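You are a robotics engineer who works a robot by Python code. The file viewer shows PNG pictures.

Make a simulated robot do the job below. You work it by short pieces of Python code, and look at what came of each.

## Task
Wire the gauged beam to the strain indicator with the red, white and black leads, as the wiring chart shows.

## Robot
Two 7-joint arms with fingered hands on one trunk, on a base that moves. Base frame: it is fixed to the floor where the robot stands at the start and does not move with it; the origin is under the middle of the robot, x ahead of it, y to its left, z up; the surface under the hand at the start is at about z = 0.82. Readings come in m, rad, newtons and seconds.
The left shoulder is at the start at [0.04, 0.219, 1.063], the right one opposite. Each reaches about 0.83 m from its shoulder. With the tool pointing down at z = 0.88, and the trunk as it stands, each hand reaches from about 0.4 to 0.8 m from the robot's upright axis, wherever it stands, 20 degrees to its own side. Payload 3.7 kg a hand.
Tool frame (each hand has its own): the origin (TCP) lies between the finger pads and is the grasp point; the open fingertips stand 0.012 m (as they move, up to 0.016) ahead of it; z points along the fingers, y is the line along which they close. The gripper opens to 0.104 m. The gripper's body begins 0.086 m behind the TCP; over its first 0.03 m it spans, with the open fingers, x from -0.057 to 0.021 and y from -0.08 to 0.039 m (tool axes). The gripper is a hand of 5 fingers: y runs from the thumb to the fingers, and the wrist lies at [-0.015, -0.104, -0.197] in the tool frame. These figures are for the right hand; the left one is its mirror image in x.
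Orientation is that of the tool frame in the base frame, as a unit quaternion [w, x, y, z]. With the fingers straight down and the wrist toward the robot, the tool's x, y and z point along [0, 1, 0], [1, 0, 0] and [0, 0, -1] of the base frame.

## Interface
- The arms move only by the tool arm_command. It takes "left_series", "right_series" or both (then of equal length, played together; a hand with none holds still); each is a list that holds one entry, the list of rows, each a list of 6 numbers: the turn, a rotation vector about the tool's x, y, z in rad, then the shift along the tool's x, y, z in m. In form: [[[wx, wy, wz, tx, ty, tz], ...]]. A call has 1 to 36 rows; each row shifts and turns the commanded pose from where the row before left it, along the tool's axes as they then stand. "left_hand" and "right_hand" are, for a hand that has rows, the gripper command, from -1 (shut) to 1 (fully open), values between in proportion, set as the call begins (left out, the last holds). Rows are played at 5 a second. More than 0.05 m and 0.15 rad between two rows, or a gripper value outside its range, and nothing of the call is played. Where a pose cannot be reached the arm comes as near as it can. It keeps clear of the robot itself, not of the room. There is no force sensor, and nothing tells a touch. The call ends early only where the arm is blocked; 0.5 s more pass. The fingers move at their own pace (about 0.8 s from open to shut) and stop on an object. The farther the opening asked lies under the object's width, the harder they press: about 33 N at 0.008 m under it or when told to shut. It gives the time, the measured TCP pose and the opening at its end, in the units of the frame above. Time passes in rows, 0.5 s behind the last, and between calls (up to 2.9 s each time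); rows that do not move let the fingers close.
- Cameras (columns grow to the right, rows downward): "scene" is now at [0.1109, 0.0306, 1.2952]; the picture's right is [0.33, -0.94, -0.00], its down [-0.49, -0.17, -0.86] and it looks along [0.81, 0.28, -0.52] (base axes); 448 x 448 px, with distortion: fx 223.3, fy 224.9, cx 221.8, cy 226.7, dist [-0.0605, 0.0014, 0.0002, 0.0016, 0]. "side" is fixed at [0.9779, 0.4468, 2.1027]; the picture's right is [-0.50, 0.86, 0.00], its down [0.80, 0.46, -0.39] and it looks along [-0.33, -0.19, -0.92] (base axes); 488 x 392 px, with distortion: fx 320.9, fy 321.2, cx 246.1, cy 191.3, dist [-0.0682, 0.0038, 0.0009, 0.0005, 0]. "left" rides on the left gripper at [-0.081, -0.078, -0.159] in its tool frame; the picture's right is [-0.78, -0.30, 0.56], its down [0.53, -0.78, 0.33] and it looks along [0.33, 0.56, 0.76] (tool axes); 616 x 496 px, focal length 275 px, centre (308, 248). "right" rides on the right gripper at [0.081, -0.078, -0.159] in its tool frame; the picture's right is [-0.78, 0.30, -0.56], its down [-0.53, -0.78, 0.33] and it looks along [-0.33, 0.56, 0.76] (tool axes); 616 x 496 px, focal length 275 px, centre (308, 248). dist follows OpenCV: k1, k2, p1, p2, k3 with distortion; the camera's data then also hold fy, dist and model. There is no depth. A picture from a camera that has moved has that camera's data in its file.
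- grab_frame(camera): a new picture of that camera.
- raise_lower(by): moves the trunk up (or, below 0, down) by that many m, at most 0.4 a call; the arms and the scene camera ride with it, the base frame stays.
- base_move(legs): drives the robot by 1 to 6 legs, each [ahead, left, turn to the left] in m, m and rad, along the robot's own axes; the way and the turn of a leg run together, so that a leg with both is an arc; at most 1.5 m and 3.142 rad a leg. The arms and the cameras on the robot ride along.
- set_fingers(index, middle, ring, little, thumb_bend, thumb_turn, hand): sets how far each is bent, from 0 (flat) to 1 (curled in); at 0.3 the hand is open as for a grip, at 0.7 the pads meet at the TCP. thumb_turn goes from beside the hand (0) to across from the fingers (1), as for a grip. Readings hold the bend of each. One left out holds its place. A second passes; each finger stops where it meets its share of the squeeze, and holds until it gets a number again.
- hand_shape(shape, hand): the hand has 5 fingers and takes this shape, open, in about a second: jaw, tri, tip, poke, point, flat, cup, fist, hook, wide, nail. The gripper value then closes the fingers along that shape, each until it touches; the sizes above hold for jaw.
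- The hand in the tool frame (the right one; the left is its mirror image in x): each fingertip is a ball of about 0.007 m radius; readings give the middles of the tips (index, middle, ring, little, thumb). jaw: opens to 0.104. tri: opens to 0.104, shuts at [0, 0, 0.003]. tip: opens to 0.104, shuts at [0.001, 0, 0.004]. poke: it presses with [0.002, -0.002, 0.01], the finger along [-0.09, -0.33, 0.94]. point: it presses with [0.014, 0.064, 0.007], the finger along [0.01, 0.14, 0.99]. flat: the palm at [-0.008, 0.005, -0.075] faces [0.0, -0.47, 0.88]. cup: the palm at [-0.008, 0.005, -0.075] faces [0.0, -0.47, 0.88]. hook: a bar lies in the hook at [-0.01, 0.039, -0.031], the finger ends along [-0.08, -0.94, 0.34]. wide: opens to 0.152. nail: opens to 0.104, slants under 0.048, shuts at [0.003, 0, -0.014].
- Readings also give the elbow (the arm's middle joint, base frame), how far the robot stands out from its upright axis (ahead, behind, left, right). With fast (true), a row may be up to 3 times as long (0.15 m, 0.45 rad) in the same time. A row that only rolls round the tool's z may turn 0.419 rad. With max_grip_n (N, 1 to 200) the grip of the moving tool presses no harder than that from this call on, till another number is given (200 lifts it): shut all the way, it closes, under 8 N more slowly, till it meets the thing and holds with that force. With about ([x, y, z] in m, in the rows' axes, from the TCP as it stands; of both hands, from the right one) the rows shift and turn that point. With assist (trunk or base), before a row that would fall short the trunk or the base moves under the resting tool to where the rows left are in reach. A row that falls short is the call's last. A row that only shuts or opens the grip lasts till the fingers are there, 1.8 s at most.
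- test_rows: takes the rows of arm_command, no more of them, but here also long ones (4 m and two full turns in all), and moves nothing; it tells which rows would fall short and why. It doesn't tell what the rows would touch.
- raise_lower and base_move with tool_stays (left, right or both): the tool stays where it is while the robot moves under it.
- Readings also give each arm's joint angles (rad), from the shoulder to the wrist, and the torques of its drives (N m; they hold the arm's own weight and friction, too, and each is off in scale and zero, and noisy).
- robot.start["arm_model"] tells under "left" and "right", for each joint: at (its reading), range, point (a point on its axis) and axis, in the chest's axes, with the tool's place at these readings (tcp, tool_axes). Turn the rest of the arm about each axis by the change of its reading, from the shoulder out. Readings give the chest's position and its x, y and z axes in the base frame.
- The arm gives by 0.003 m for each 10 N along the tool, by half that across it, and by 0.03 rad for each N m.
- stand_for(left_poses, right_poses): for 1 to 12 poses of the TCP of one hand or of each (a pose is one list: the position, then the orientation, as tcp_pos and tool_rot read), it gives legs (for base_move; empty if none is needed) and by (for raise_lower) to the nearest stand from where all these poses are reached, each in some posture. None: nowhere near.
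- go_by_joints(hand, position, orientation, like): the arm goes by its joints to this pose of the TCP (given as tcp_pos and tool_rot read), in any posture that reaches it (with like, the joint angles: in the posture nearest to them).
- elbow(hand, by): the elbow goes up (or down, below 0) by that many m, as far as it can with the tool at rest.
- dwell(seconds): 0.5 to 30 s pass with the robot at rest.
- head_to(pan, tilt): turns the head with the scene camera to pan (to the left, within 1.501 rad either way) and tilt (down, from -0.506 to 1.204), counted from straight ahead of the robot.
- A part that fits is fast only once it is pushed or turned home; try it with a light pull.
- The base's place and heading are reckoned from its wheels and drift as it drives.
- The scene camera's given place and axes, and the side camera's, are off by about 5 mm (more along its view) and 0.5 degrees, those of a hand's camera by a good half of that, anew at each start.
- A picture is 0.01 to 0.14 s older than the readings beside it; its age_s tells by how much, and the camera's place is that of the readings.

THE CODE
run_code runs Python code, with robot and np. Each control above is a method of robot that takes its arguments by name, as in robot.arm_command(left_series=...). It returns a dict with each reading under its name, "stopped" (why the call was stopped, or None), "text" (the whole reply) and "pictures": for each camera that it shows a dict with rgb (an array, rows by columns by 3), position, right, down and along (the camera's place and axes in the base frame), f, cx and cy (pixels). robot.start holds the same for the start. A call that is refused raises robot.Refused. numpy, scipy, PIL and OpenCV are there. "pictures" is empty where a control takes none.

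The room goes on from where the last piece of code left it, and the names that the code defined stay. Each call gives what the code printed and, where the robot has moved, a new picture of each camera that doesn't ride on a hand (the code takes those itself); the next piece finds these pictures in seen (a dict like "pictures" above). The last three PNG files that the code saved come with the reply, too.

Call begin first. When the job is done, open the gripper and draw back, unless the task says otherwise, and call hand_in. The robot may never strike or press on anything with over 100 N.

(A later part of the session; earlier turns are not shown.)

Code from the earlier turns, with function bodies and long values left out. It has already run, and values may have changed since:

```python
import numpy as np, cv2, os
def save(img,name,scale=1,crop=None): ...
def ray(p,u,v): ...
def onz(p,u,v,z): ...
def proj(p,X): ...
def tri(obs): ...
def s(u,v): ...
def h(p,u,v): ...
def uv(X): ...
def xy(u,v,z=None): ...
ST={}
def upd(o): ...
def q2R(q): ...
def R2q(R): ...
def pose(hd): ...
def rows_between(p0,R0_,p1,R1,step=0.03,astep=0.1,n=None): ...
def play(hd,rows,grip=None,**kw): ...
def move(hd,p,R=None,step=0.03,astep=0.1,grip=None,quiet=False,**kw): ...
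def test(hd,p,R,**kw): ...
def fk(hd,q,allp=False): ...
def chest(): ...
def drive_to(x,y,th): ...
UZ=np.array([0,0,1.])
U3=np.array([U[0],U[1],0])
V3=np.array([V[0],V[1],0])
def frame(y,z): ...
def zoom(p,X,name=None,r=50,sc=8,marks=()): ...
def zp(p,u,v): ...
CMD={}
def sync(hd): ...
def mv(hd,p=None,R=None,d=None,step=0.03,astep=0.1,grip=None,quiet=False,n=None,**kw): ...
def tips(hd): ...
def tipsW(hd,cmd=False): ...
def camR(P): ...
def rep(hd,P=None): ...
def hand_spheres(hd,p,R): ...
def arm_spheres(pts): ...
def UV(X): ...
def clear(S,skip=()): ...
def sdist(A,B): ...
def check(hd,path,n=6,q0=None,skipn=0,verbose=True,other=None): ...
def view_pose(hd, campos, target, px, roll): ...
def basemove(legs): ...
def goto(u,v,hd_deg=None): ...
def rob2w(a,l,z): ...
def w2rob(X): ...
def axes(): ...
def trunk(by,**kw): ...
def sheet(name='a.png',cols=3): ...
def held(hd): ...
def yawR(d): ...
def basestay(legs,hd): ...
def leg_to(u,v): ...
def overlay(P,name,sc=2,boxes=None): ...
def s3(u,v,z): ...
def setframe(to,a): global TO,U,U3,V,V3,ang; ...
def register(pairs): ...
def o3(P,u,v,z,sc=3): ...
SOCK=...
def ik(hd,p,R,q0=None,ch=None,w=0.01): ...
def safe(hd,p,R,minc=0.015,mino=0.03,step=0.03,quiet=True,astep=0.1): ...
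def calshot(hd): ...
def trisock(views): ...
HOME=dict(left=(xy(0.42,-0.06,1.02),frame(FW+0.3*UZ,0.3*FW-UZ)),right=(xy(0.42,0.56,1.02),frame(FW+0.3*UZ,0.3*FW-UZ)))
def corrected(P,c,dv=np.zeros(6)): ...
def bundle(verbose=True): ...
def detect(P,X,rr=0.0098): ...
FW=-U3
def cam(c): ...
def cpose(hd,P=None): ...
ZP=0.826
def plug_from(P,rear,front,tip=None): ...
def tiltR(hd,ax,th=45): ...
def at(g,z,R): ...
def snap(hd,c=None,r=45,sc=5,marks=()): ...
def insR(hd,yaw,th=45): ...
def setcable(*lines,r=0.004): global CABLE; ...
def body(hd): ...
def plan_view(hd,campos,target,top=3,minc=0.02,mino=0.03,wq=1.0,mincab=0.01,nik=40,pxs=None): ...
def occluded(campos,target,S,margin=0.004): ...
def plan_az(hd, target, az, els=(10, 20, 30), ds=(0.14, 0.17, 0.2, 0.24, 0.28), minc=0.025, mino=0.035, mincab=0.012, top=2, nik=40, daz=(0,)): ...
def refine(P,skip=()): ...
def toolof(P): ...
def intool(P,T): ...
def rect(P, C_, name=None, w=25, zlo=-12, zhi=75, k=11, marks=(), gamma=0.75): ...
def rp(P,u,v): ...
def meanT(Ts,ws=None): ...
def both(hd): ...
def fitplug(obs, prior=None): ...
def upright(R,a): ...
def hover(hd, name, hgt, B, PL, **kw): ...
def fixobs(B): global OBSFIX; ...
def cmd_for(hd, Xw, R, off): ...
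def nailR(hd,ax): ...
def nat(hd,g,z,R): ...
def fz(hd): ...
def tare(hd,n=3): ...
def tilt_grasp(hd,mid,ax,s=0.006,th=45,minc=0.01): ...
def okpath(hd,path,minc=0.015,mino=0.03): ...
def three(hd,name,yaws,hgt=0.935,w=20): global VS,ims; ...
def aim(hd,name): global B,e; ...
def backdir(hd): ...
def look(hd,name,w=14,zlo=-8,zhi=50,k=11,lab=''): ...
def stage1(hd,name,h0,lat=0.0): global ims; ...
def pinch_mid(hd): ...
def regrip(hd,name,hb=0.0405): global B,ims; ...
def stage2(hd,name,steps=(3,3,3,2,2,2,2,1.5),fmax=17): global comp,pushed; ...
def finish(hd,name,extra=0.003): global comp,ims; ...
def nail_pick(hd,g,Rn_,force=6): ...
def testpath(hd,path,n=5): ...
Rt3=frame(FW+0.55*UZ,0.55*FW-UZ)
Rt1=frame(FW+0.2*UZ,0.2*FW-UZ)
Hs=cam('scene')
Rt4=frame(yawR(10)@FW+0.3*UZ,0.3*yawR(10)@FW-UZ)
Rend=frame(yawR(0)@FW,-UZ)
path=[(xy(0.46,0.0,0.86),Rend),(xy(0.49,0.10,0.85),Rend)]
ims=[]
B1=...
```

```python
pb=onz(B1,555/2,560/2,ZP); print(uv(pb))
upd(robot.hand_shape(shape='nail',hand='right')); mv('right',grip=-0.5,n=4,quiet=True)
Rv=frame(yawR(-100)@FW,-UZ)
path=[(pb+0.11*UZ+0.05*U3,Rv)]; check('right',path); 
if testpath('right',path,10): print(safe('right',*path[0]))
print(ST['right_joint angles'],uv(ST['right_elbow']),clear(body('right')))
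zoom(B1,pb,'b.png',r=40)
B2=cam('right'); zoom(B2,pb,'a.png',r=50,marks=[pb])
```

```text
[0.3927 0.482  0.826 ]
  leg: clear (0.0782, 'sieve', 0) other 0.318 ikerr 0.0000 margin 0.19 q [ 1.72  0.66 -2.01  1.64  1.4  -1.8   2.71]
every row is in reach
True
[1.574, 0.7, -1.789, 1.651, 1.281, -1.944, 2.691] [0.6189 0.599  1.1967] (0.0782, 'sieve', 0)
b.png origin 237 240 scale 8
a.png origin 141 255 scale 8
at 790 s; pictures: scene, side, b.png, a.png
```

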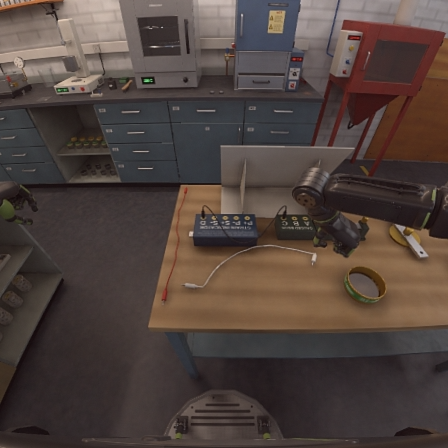

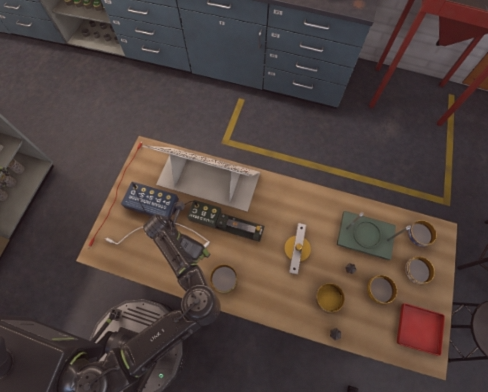

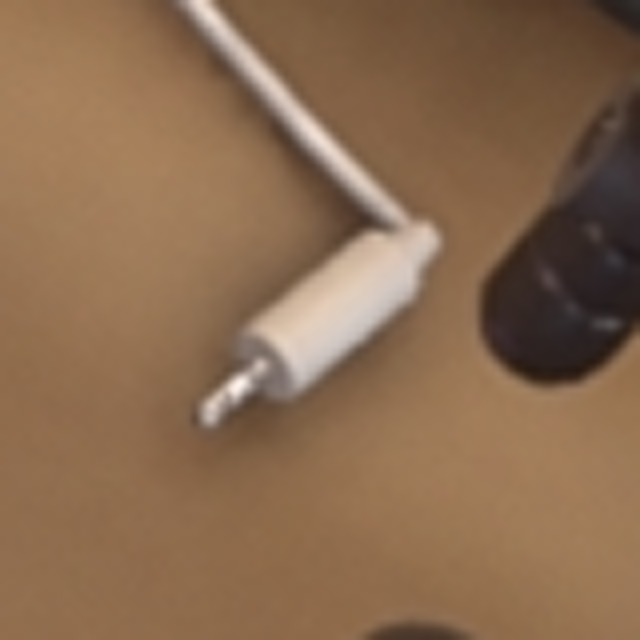

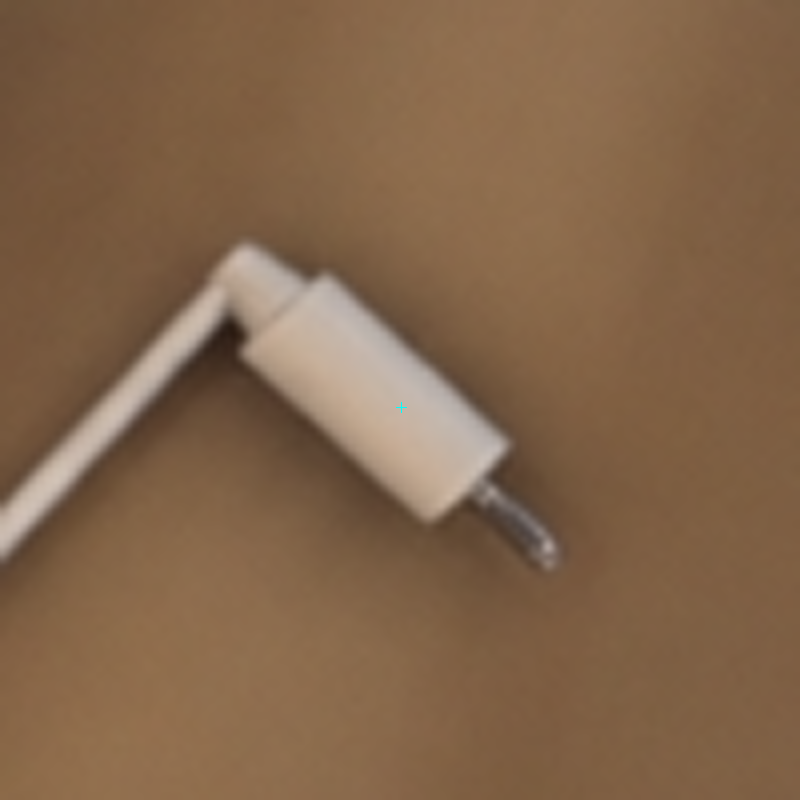

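```python
import inspect
names=['mv','safe','check','testpath','setcable','cam','save','zoom','snap','sheet','held','tips','tare','fz','frame','yawR','upd','plug_from','nailR','nat','nail_pick','tilt_grasp','insR','at','plan_az','both','rect','three','fitplug','hover','aim','stage1','regrip','stage2','finish','overlay']
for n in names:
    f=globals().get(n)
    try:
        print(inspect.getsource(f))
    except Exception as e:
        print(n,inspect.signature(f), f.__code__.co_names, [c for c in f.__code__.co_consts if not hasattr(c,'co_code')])
print({k:(uv(v[0]) if isinstance(v,(tuple,list)) else v) for k,v in CMD.items()})
```

```text
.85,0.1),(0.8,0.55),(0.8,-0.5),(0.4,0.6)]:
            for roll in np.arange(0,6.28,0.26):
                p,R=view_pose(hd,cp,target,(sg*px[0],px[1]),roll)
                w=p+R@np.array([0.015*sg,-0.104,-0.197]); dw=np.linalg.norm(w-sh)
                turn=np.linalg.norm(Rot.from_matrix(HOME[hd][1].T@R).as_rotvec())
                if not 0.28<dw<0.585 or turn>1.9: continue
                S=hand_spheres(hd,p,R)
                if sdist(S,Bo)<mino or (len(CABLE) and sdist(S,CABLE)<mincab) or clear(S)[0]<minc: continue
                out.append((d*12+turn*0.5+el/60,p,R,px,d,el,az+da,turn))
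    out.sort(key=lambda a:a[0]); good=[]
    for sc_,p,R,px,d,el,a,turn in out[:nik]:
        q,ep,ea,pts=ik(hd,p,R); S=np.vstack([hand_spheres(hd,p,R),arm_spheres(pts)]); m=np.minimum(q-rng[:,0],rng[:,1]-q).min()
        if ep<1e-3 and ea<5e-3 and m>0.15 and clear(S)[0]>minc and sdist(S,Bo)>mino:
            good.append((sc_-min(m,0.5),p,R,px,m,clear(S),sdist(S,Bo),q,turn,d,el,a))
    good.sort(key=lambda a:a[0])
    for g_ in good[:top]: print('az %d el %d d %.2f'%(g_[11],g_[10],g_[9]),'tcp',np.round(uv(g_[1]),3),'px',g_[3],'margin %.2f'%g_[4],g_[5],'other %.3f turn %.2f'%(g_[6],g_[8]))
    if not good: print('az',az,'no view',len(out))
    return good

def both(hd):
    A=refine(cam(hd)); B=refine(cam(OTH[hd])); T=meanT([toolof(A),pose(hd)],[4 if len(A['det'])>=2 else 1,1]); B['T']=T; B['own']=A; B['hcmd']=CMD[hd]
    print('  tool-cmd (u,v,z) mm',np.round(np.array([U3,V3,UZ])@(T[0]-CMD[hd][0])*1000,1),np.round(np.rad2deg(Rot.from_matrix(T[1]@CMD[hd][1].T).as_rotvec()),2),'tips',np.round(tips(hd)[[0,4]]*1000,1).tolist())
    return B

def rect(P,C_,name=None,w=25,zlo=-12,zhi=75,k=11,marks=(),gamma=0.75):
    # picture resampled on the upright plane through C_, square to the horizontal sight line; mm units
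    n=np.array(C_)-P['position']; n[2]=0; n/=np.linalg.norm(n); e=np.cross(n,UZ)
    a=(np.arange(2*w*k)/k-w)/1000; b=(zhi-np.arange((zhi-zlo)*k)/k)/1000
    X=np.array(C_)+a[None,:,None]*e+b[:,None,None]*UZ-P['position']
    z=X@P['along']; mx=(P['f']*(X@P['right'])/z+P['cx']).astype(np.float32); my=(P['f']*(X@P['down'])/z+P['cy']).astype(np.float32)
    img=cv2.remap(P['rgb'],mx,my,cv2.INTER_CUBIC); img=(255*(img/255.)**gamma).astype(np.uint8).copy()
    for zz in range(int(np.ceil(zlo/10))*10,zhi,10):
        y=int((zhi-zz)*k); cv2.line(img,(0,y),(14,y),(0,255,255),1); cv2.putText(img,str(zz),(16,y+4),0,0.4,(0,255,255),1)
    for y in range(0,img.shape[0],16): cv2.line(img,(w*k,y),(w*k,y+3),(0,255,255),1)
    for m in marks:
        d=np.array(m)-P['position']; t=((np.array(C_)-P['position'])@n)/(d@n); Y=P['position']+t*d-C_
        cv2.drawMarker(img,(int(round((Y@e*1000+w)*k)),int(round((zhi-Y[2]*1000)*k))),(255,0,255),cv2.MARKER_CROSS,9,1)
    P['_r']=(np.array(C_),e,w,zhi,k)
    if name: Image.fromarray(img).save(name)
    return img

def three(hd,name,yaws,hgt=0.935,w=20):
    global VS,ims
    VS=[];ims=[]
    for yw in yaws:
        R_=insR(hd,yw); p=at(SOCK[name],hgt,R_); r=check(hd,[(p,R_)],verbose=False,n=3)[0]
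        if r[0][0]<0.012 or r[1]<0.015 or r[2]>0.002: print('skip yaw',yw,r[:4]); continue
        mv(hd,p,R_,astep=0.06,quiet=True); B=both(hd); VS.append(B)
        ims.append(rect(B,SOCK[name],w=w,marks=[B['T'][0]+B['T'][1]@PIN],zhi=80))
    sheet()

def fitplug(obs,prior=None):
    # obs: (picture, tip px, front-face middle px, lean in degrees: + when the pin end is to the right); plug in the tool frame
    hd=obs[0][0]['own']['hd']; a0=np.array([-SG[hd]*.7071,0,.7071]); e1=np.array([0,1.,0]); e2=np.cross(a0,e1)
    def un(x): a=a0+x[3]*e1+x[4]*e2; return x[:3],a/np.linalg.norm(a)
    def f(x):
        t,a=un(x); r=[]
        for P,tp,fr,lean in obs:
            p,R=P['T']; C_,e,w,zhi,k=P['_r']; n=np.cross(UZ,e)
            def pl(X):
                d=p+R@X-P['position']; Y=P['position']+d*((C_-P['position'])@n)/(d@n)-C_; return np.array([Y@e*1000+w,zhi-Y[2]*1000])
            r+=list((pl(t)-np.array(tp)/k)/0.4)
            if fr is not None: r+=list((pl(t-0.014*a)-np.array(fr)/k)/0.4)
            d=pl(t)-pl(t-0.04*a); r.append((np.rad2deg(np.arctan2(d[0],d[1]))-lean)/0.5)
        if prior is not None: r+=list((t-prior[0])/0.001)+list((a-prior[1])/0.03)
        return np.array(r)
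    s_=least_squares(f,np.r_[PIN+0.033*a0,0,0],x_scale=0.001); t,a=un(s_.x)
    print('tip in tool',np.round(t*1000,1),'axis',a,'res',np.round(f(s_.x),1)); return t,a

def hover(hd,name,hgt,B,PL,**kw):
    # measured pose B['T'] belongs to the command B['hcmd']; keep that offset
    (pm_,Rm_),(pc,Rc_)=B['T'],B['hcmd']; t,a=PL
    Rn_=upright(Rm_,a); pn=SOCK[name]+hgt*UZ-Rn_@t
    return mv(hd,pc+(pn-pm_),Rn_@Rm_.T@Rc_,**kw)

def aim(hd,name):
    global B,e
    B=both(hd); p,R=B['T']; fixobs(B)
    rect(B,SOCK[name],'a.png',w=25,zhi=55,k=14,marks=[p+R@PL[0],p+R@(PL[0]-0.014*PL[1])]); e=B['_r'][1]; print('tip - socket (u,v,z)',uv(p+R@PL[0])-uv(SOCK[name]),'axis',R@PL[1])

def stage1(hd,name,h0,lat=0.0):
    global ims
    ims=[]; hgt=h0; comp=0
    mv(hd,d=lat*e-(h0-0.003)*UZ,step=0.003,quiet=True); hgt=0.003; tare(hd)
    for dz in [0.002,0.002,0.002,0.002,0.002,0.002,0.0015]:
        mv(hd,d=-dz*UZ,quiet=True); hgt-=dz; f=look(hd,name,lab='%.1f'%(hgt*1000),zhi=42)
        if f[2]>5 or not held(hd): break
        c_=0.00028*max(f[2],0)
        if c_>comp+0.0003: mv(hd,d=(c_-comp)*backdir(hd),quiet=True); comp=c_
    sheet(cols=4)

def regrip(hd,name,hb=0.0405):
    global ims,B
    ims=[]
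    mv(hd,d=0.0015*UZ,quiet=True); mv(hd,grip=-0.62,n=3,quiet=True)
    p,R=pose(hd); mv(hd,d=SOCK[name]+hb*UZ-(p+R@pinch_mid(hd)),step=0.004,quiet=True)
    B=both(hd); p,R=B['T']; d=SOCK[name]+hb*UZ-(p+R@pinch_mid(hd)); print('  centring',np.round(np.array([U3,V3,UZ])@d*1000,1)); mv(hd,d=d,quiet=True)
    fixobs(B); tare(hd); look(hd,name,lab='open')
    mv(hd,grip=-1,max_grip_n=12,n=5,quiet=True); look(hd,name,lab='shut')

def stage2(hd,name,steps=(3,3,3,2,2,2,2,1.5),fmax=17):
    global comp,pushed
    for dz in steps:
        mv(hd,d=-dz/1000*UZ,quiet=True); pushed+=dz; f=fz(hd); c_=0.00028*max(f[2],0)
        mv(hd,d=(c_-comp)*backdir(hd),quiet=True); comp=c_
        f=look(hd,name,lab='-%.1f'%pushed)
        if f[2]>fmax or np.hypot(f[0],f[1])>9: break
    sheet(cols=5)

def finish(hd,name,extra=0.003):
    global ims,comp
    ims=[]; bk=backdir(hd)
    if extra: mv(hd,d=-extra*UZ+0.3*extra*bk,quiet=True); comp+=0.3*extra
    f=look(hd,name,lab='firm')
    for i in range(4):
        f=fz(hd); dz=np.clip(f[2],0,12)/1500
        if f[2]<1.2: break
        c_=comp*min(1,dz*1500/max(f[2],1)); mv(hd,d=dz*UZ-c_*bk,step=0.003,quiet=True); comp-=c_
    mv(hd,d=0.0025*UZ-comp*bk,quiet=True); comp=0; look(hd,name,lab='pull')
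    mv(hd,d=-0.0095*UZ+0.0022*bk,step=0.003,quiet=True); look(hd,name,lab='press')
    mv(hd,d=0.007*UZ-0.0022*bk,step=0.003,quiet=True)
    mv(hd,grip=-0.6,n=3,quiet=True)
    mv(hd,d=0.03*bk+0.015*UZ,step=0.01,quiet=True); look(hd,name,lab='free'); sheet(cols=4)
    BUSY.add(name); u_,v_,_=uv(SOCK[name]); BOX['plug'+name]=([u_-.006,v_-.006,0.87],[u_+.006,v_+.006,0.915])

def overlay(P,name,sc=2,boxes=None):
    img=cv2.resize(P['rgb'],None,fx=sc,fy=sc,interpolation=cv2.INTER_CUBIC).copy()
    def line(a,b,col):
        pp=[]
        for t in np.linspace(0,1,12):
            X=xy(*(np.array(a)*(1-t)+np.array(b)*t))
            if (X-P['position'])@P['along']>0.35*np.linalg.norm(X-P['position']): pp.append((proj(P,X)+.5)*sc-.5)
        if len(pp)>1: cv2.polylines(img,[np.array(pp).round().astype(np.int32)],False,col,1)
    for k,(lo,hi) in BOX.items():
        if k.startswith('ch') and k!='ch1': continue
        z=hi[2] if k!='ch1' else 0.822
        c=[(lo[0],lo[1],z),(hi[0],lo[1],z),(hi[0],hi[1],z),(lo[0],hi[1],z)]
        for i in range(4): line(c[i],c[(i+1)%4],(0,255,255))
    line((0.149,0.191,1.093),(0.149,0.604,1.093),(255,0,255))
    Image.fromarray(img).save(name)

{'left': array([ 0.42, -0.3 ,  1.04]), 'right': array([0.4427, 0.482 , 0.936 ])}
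at 790 s; pictures: none, as the robot has not moved
```

```python
mid,ax=plug_from(B2,(284,314),(470,484),(556,570))
P=cam('right'); save(P,'a.png',2)
zoom(P,mid,'b.png',r=45,sc=9,marks=[mid,mid+0.028*ax,mid-0.014*ax])
S_=cam('scene'); save(S_,'c.png',2)
Rn=nailR('right',ax); print(np.round(np.array([U3,V3,UZ])@Rn,2), np.round(np.array([U3,V3,UZ])@CMD['right'][1],2))
check('right',[(nat('right',mid,0.89,Rn),Rn),(nat('right',mid,0.825,Rn),Rn)],skipn=2)
```

```text
plug mid uv [0.3901 0.482  0.826 ] len 0.0279 pin 0.0139 dir (0=fwd,+left) 154.0
b.png origin 143 260 scale 9
[[-0.9   0.44  0.  ]
 [ 0.44  0.9   0.  ]
 [ 0.    0.   -1.  ]] [[-0.98  0.17  0.  ]
 [ 0.17  0.98  0.  ]
 [ 0.    0.   -1.  ]]
  leg: clear (0.0515, 'beam', 4) other 0.318 ikerr 0.0000 margin 0.19 q [ 1.6   0.44 -2.1   1.15  1.55 -1.7   2.73]
  leg: clear (0.0035, 'table', 4) other 0.318 ikerr 0.0000 margin 0.28 q [ 1.42  0.39 -2.03  1.01  1.44 -1.64  2.71]
at 790 s; pictures: a.png, b.png, c.png
```

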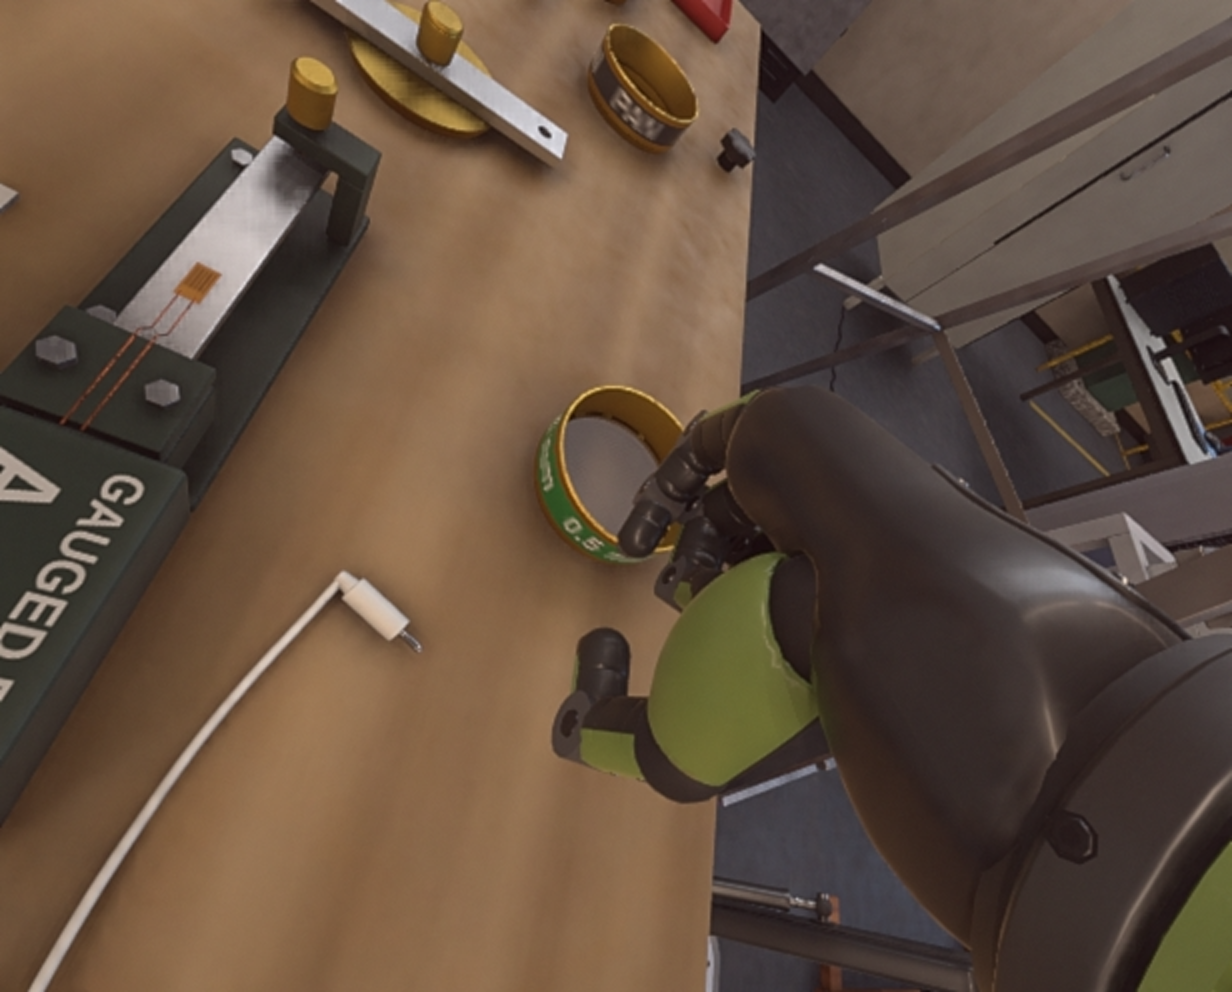

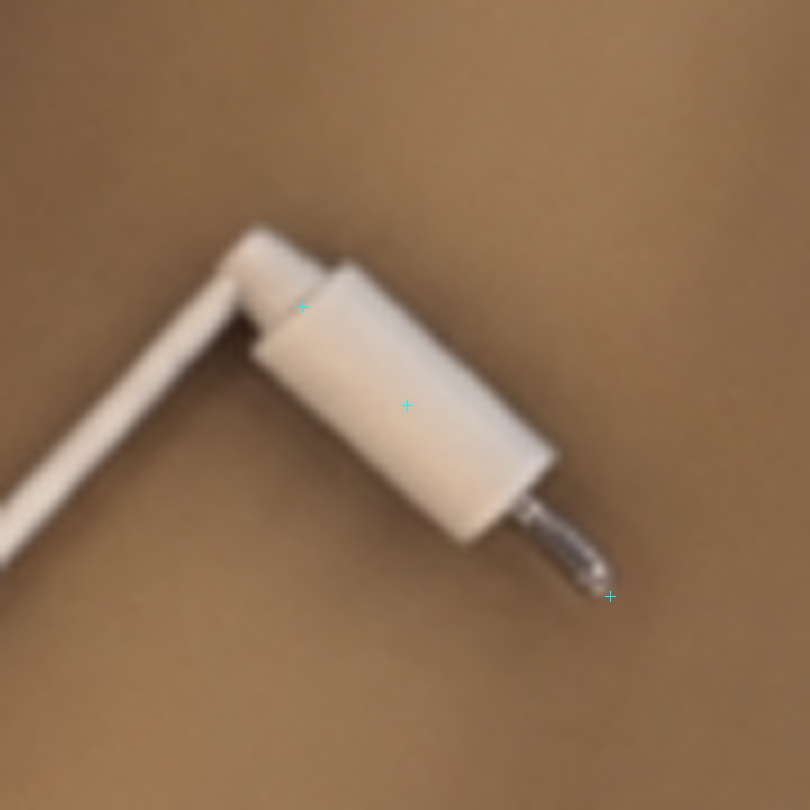

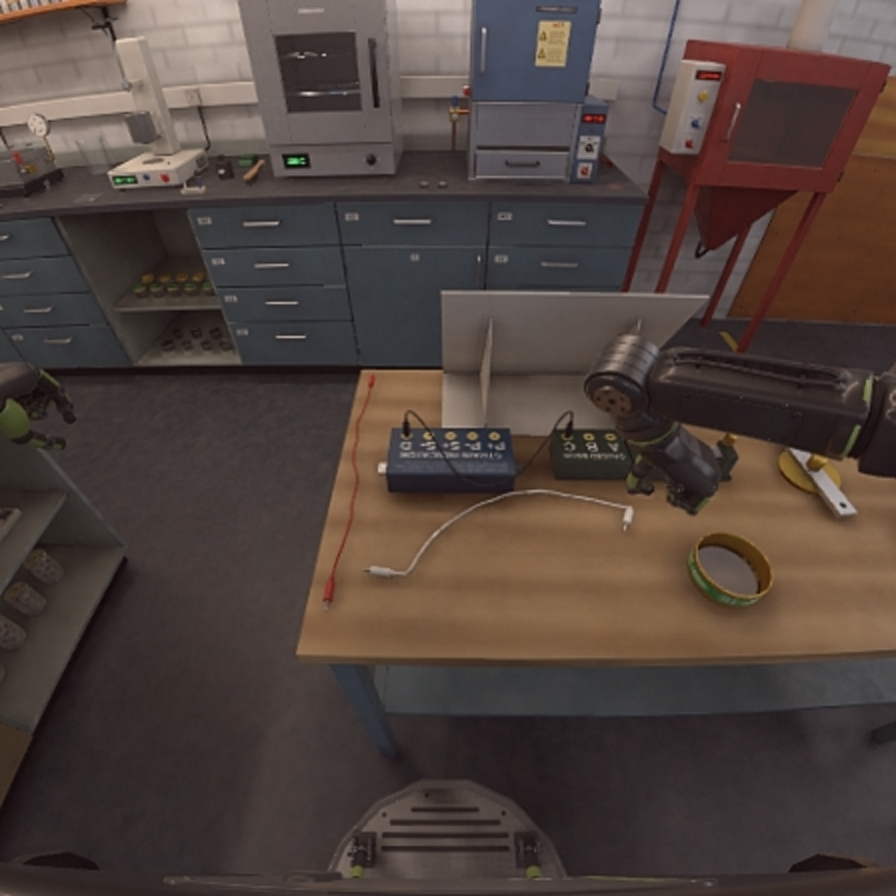

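```python
ims=[]
g=mid+0.001*ax
nail_pick('right',g,Rn,force=7); sheet()
```

```text
cam-derived err [ 0.8 -1.4 -0.7] [-0.09  0.07  0.03] tips [[2.3, 20.9, -14.6], [2.0, -21.6, -15.7]] bend [0.71, 0.93, 0.95, 0.96, 0.5, 1.0] tq [20.17, 0.73, 3.0, -0.19]
  z 0.829 F [0.1 0.  0.5]
  z 0.8275 F [ 0.8 -0.4  3. ]
   cam-derived err [-1.6 -0.6 -0.3] [ 0.09  0.15 -0.04] tips [[4.0, 8.8, -14.1], [3.1, -13.7, -14.6]] bend [0.75, 1.0, 1.0, 1.0, 0.5, 1.0] tq [19.68, -0.06, 2.7, 0.1]
   cam-derived err [-1.9 -1.8 -0.7] [ 0.1   0.11 -0.04] tips [[4.3, 8.8, -13.3], [3.3, -13.1, -15.0]] bend [0.75, 1.0, 1.0, 1.0, 0.5, 1.0] tq [20.03, -0.26, 2.58, 0.03]
held True
at 800 s; pictures: scene, side, a.png
```

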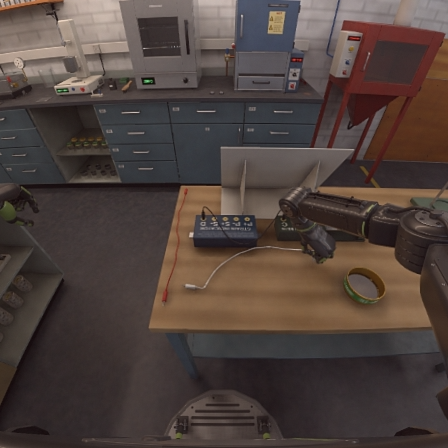

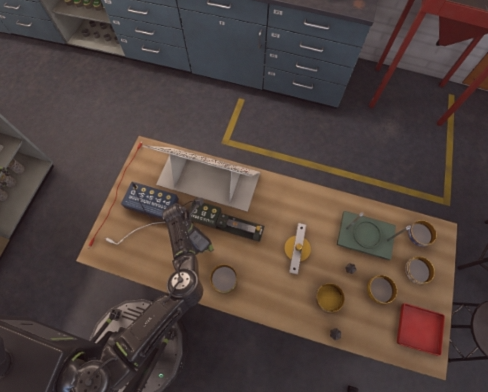

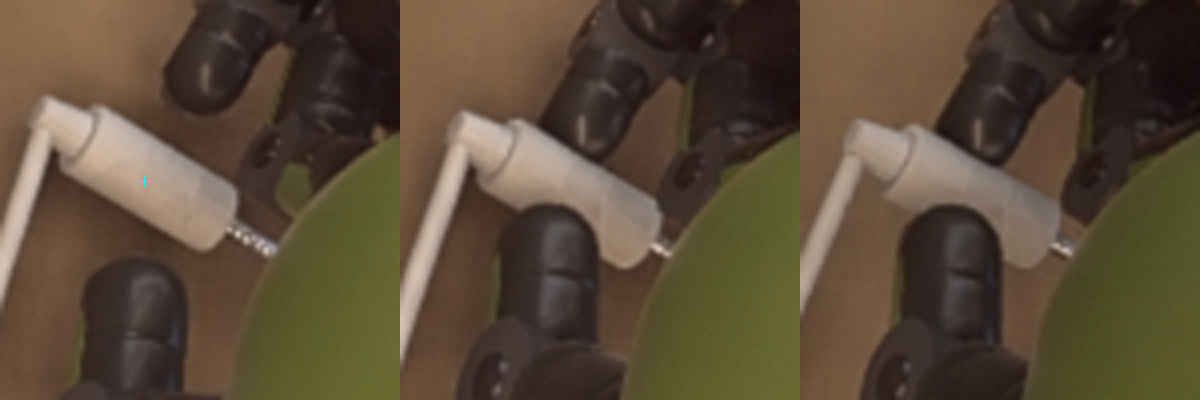

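```python
g2=xy(0.425,0.485,0.826)
R1=yawR(60)@Rn; R2=yawR(125)@Rn
path=[(nat('right',(g+g2)/2,0.852,R1),R1),(nat('right',g2,0.85,R2),R2),(nat('right',g2,0.829,R2),R2)]
r=check('right',path,skipn=2)
if testpath('right',path) and min(a[0][0] for a in r[:2])>0.008:
    ims=[]
    for p,R in path[:2]:
        mv('right',p,R,step=0.015,astep=0.08,quiet=True); snap('right',(318,300),r=100,sc=2)
    sheet(cols=2)
```

```text
leg: clear (0.0167, 'sieve', 3) other 0.318 ikerr 0.0000 margin 0.30 q [ 1.45  0.77 -1.97  1.7   0.81 -1.43  2.17]
  leg: clear (0.0166, 'sieve', 3) other 0.318 ikerr 0.0000 margin 0.60 q [ 1.41  1.11 -1.95  1.82  0.72 -0.64  1.06]
  leg: clear (0.0075, 'table', 4) other 0.318 ikerr 0.0000 margin 0.65 q [ 1.26  1.1  -1.82  1.78  0.67 -0.64  1.04]
every row is in reach
   cam-derived err [-1.  -2.4 -1.6] [ 0.14 -0.04  0.09] tips [[4.3, 8.8, -13.3], [3.0, -13.4, -15.2]] bend [0.75, 1.0, 1.0, 1.0, 0.5, 1.0] tq [15.96, 0.04, 4.09, 0.4]
   cam-derived err [-1.7 -0.8 -0.9] [-0.1  -0.09 -0.12] tips [[4.2, 8.0, -14.3], [3.0, -13.4, -15.2]] bend [0.75, 1.0, 1.0, 1.0, 0.5, 1.0] tq [13.41, 0.16, 4.51, 0.63]
at 808 s; pictures: scene, side, a.png
```

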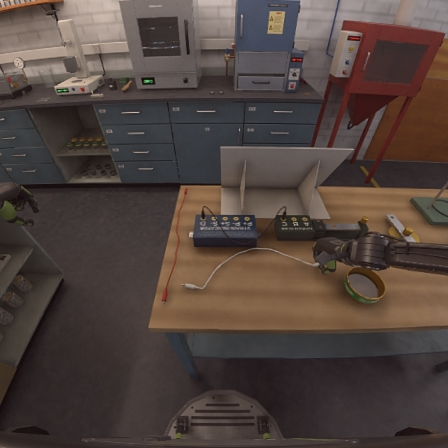

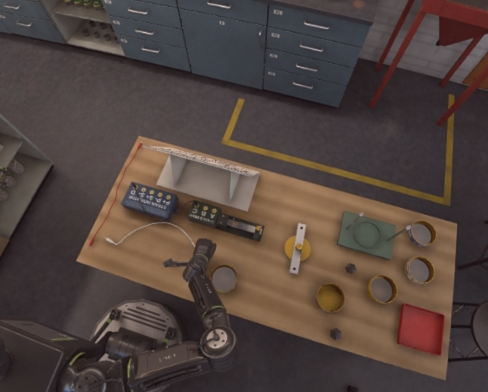

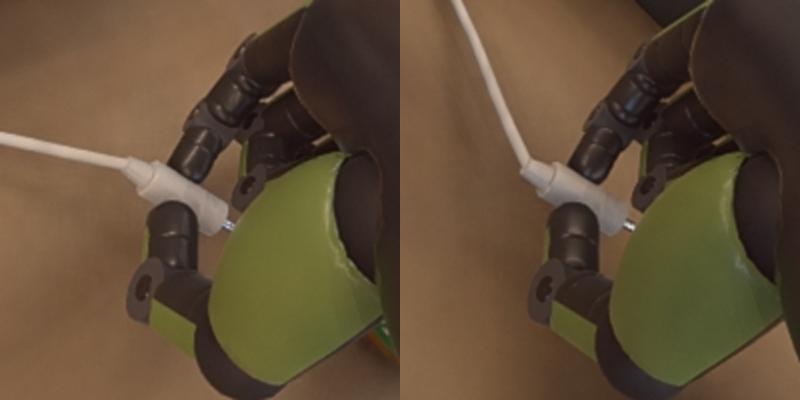

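```python
R3=yawR(108)@Rn
mv('right',nat('right',g2,0.84,R3),R3,step=0.01,astep=0.06,quiet=True); tare('right')
for z in [0.832,0.830,0.8285]:
    mv('right',nat('right',g2,z,R3),step=0.006,quiet=True); f=fz('right'); print(z,np.round(f,1))
    if f[2]>1.5: break
mv('right',grip=-0.4,n=4,quiet=True)
mv('right',d=0.04*UZ,step=0.01,quiet=True)
Rv=frame(FW,-UZ)
safe('right',xy(0.425,0.53,0.93),Rv)
upd(robot.hand_shape(shape='tip',hand='right')); mv('right',grip=-0.45,n=3,quiet=True)
P=cam('right'); save(P,'a.png',2); zoom(P,g2,'b.png',r=45,sc=9)
```

```text
0.832 [ 0.5 -0.2  0.5]
0.83 [ 3.  -0.1  3.7]
b.png origin 157 255 scale 9
at 819 s; pictures: scene, side, a.png, b.png
```

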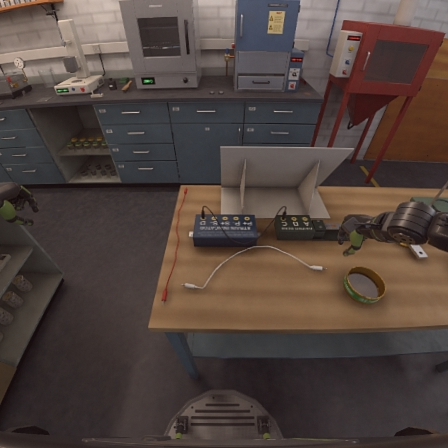

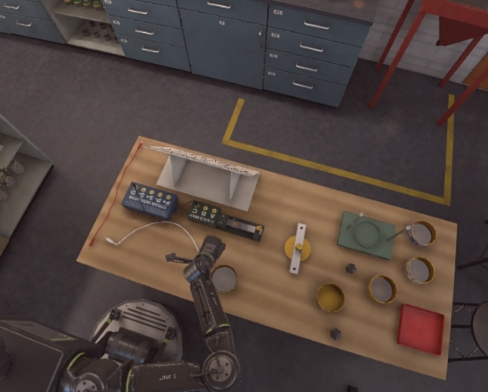

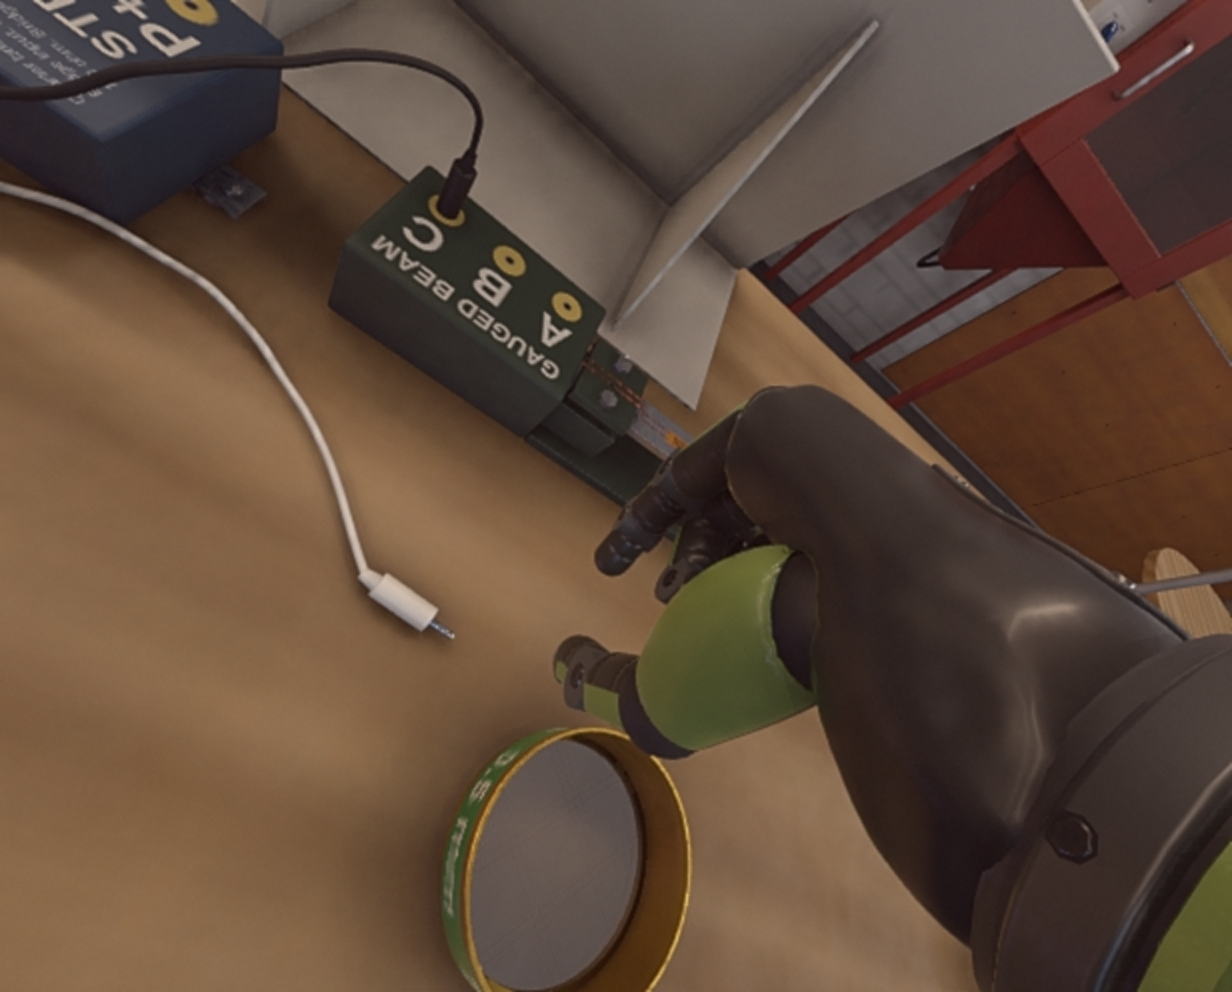

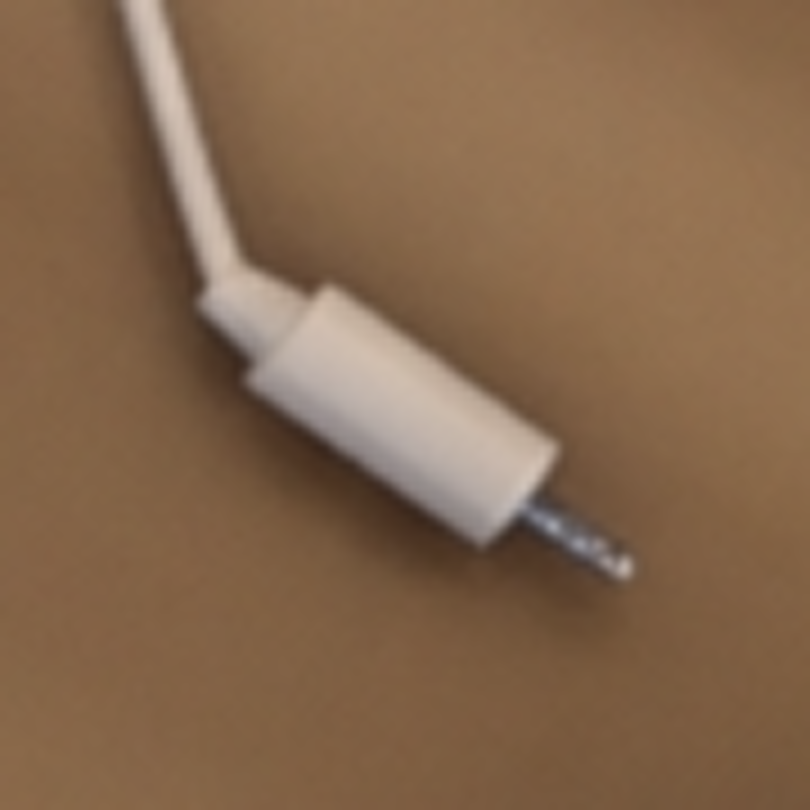

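```python
mid,ax=plug_from(P,(288,332),(520,495),(633,573))
ims=[]
res=tilt_grasp('right',mid,ax); sheet(cols=4)
```

```text
plug mid uv [0.426  0.4851 0.826 ] len 0.0279 pin 0.0141 dir (0=fwd,+left) -97.5
  leg: clear (0.0172, 'table', 4) other 0.318 ikerr 0.0000 margin 0.37 q [ 1.41  0.55 -2.11  1.69  0.56 -1.63  1.35]
   cam-derived err [-1.3 -2.3  0.2] [ 0.02 -0.12 -0.02] tips [[0.6, 15.4, 4.2], [-0.1, -16.6, 2.9]] bend [0.62, 0.93, 0.95, 0.96, 0.63, 1.0] tq [17.12, 0.09, 3.06, 0.68]
  z 0.829 F [0.1 0.9 2.8]
  z 0.8275 F [0.5 0.2 6. ]
   cam-derived err [-2.1 -2.   1.5] [ 0.1   0.02 -0.09] tips [[0.6, 15.4, 4.2], [-1.5, -17.3, 3.0]] bend [0.63, 0.93, 0.95, 0.96, 0.63, 1.0] tq [14.81, -0.28, 3.0, -0.06]
   cam-derived err [-1.8 -2.4  1.2] [0.02 0.37 0.06] tips [[-0.5, 13.2, 5.0], [0.4, -8.9, 3.0]] bend [0.64, 0.97, 0.99, 1.0, 0.69, 1.0] tq [13.16, 1.06, 2.7, 1.12]
   cam-derived err [-1.  -1.7 -1.1] [-0.13 -0.12 -0.04] tips [[0.4, 12.4, 5.0], [0.5, -10.0, 3.6]] bend [0.65, 0.97, 0.99, 1.0, 0.69, 1.0] tq [17.15, 0.18, 2.78, -0.38]
held True
at 829 s; pictures: scene, side, a.png
```

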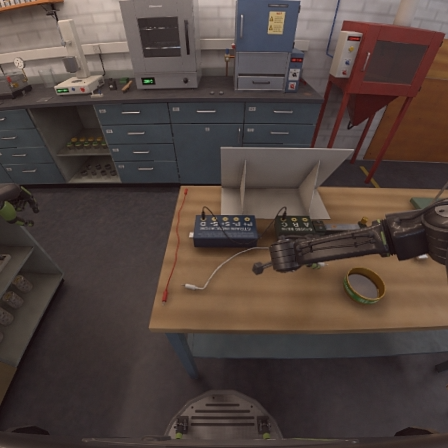

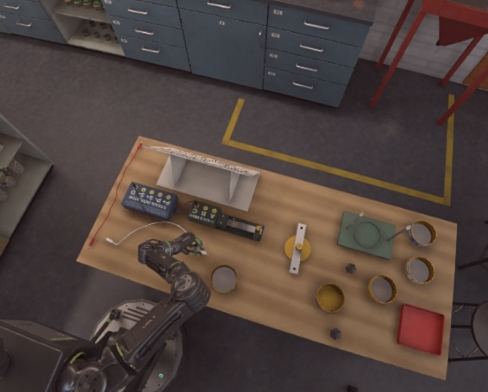

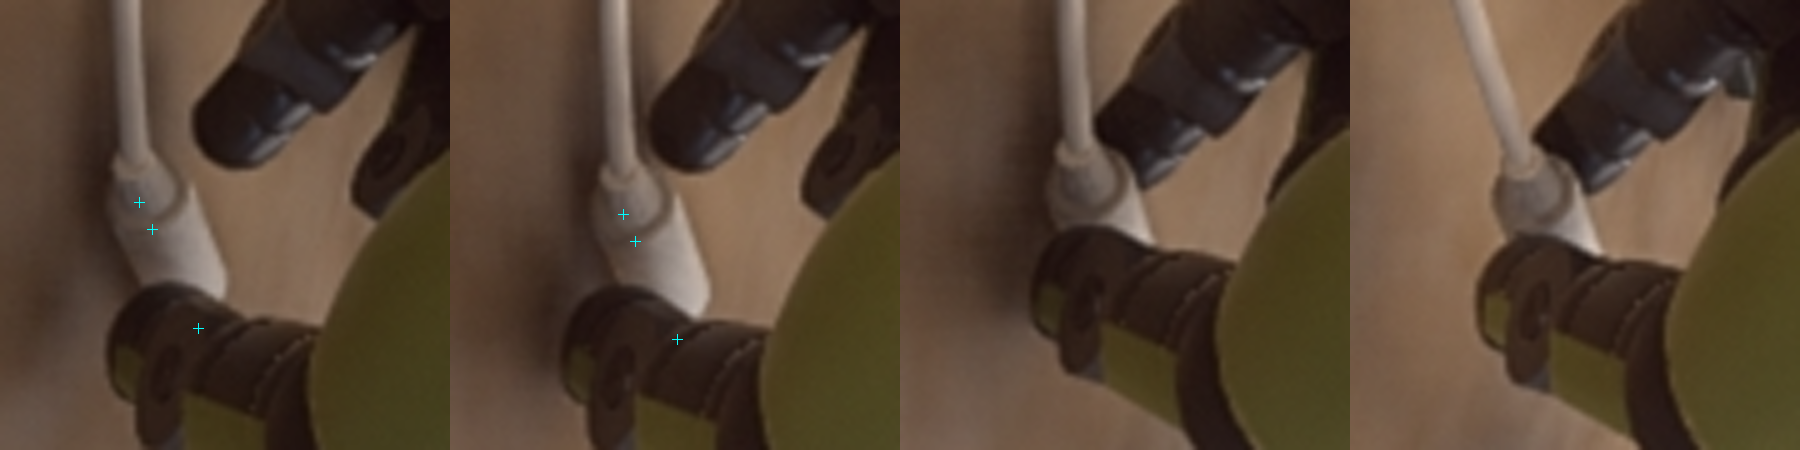

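```python
hd='right'
Rz=frame(yawR(-15)@FW,-UZ)
Ri=insR(hd,30)
path=[(CMD[hd][0]+0.03*UZ,CMD[hd][1]),(xy(0.38,0.46,0.94),Rz),(at(xy(0.29,0.445,0),0.95,Ri),Ri),(at(SOCK['B'],0.935,Ri),Ri)]
r=check(hd,path)
if testpath(hd,path) and min(a[0][0] for a in r)>0.01:
    ims=[]
    mv(hd,grip=-1,max_grip_n=8,n=2,quiet=True)
    for p,R in path:
        mv(hd,p,R,step=0.015,astep=0.07,quiet=True); snap(hd)
        if not held(hd): print('lost'); break
    sheet(cols=4)
    G=plan_az('left',SOCK['B']+0.02*UZ,12,els=(14,20))
    save(cam('scene'),'b.png',4,(130,170,370,330))
```

```text
leg: clear (0.0286, 'table', 1) other 0.318 ikerr 0.0000 margin 0.31 q [ 1.5   0.6  -2.06  1.8   0.61 -1.7   1.28]
  leg: clear (0.0618, 'beam2', 0) other 0.318 ikerr 0.0000 margin 0.38 q [ 1.51  0.97 -1.71  1.84  0.85 -1.18  1.34]
  leg: clear (0.0461, 'beam2', 5) other 0.318 ikerr 0.0000 margin 0.70 q [ 1.21  1.03 -1.47  1.6   0.74 -0.52  1.82]
  leg: clear (0.0184, 'plugC', 1) other 0.318 ikerr 0.0000 margin 0.94 q [ 1.22  0.91 -1.49  1.41  0.81 -0.46  1.73]
every row is in reach
   cam-derived err [-2.7 -2.5 -0.9] [-0.11 -0.14  0.  ] tips [[0.4, 12.4, 5.0], [0.5, -10.0, 3.6]] bend [0.65, 0.98, 0.99, 1.0, 0.69, 1.0] tq [16.77, -0.19, 3.08, -0.57]
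   cam-derived err [-0.6 -1.2 -1.9] [-0.13 -0.05  0.23] tips [[0.4, 12.4, 5.0], [0.5, -10.0, 3.6]] bend [0.65, 0.98, 0.99, 1.0, 0.69, 1.0] tq [15.18, -0.31, 4.9, 0.4]
   cam-derived err [-3.1 -1.8 -1.1] [-0.14  0.08  0.04] tips [[0.4, 12.4, 5.0], [0.5, -10.0, 3.6]] bend [0.65, 0.98, 0.99, 1.0, 0.69, 1.0] tq [15.48, 2.38, 4.99, 1.35]
   cam-derived err [-0.8  0.8 -2.4] [-0.06 -0.02  0.03] tips [[0.4, 12.4, 5.0], [0.5, -10.0, 3.6]] bend [0.65, 0.98, 0.99, 1.0, 0.69, 1.0] tq [16.76, 1.33, 4.96, 0.89]
az 12 el 20 d 0.20 tcp [0.289 0.281 0.917] px (0.8, -0.5) margin 0.19 (0.03, 'ind', 1) other 0.081 turn 0.52
az 12 el 14 d 0.20 tcp [0.273 0.305 0.931] px (0.6, -0.4) margin 0.18 (0.0437, 'ind', 1) other 0.079 turn 0.72
at 837 s; pictures: scene, side, a.png, b.png
```

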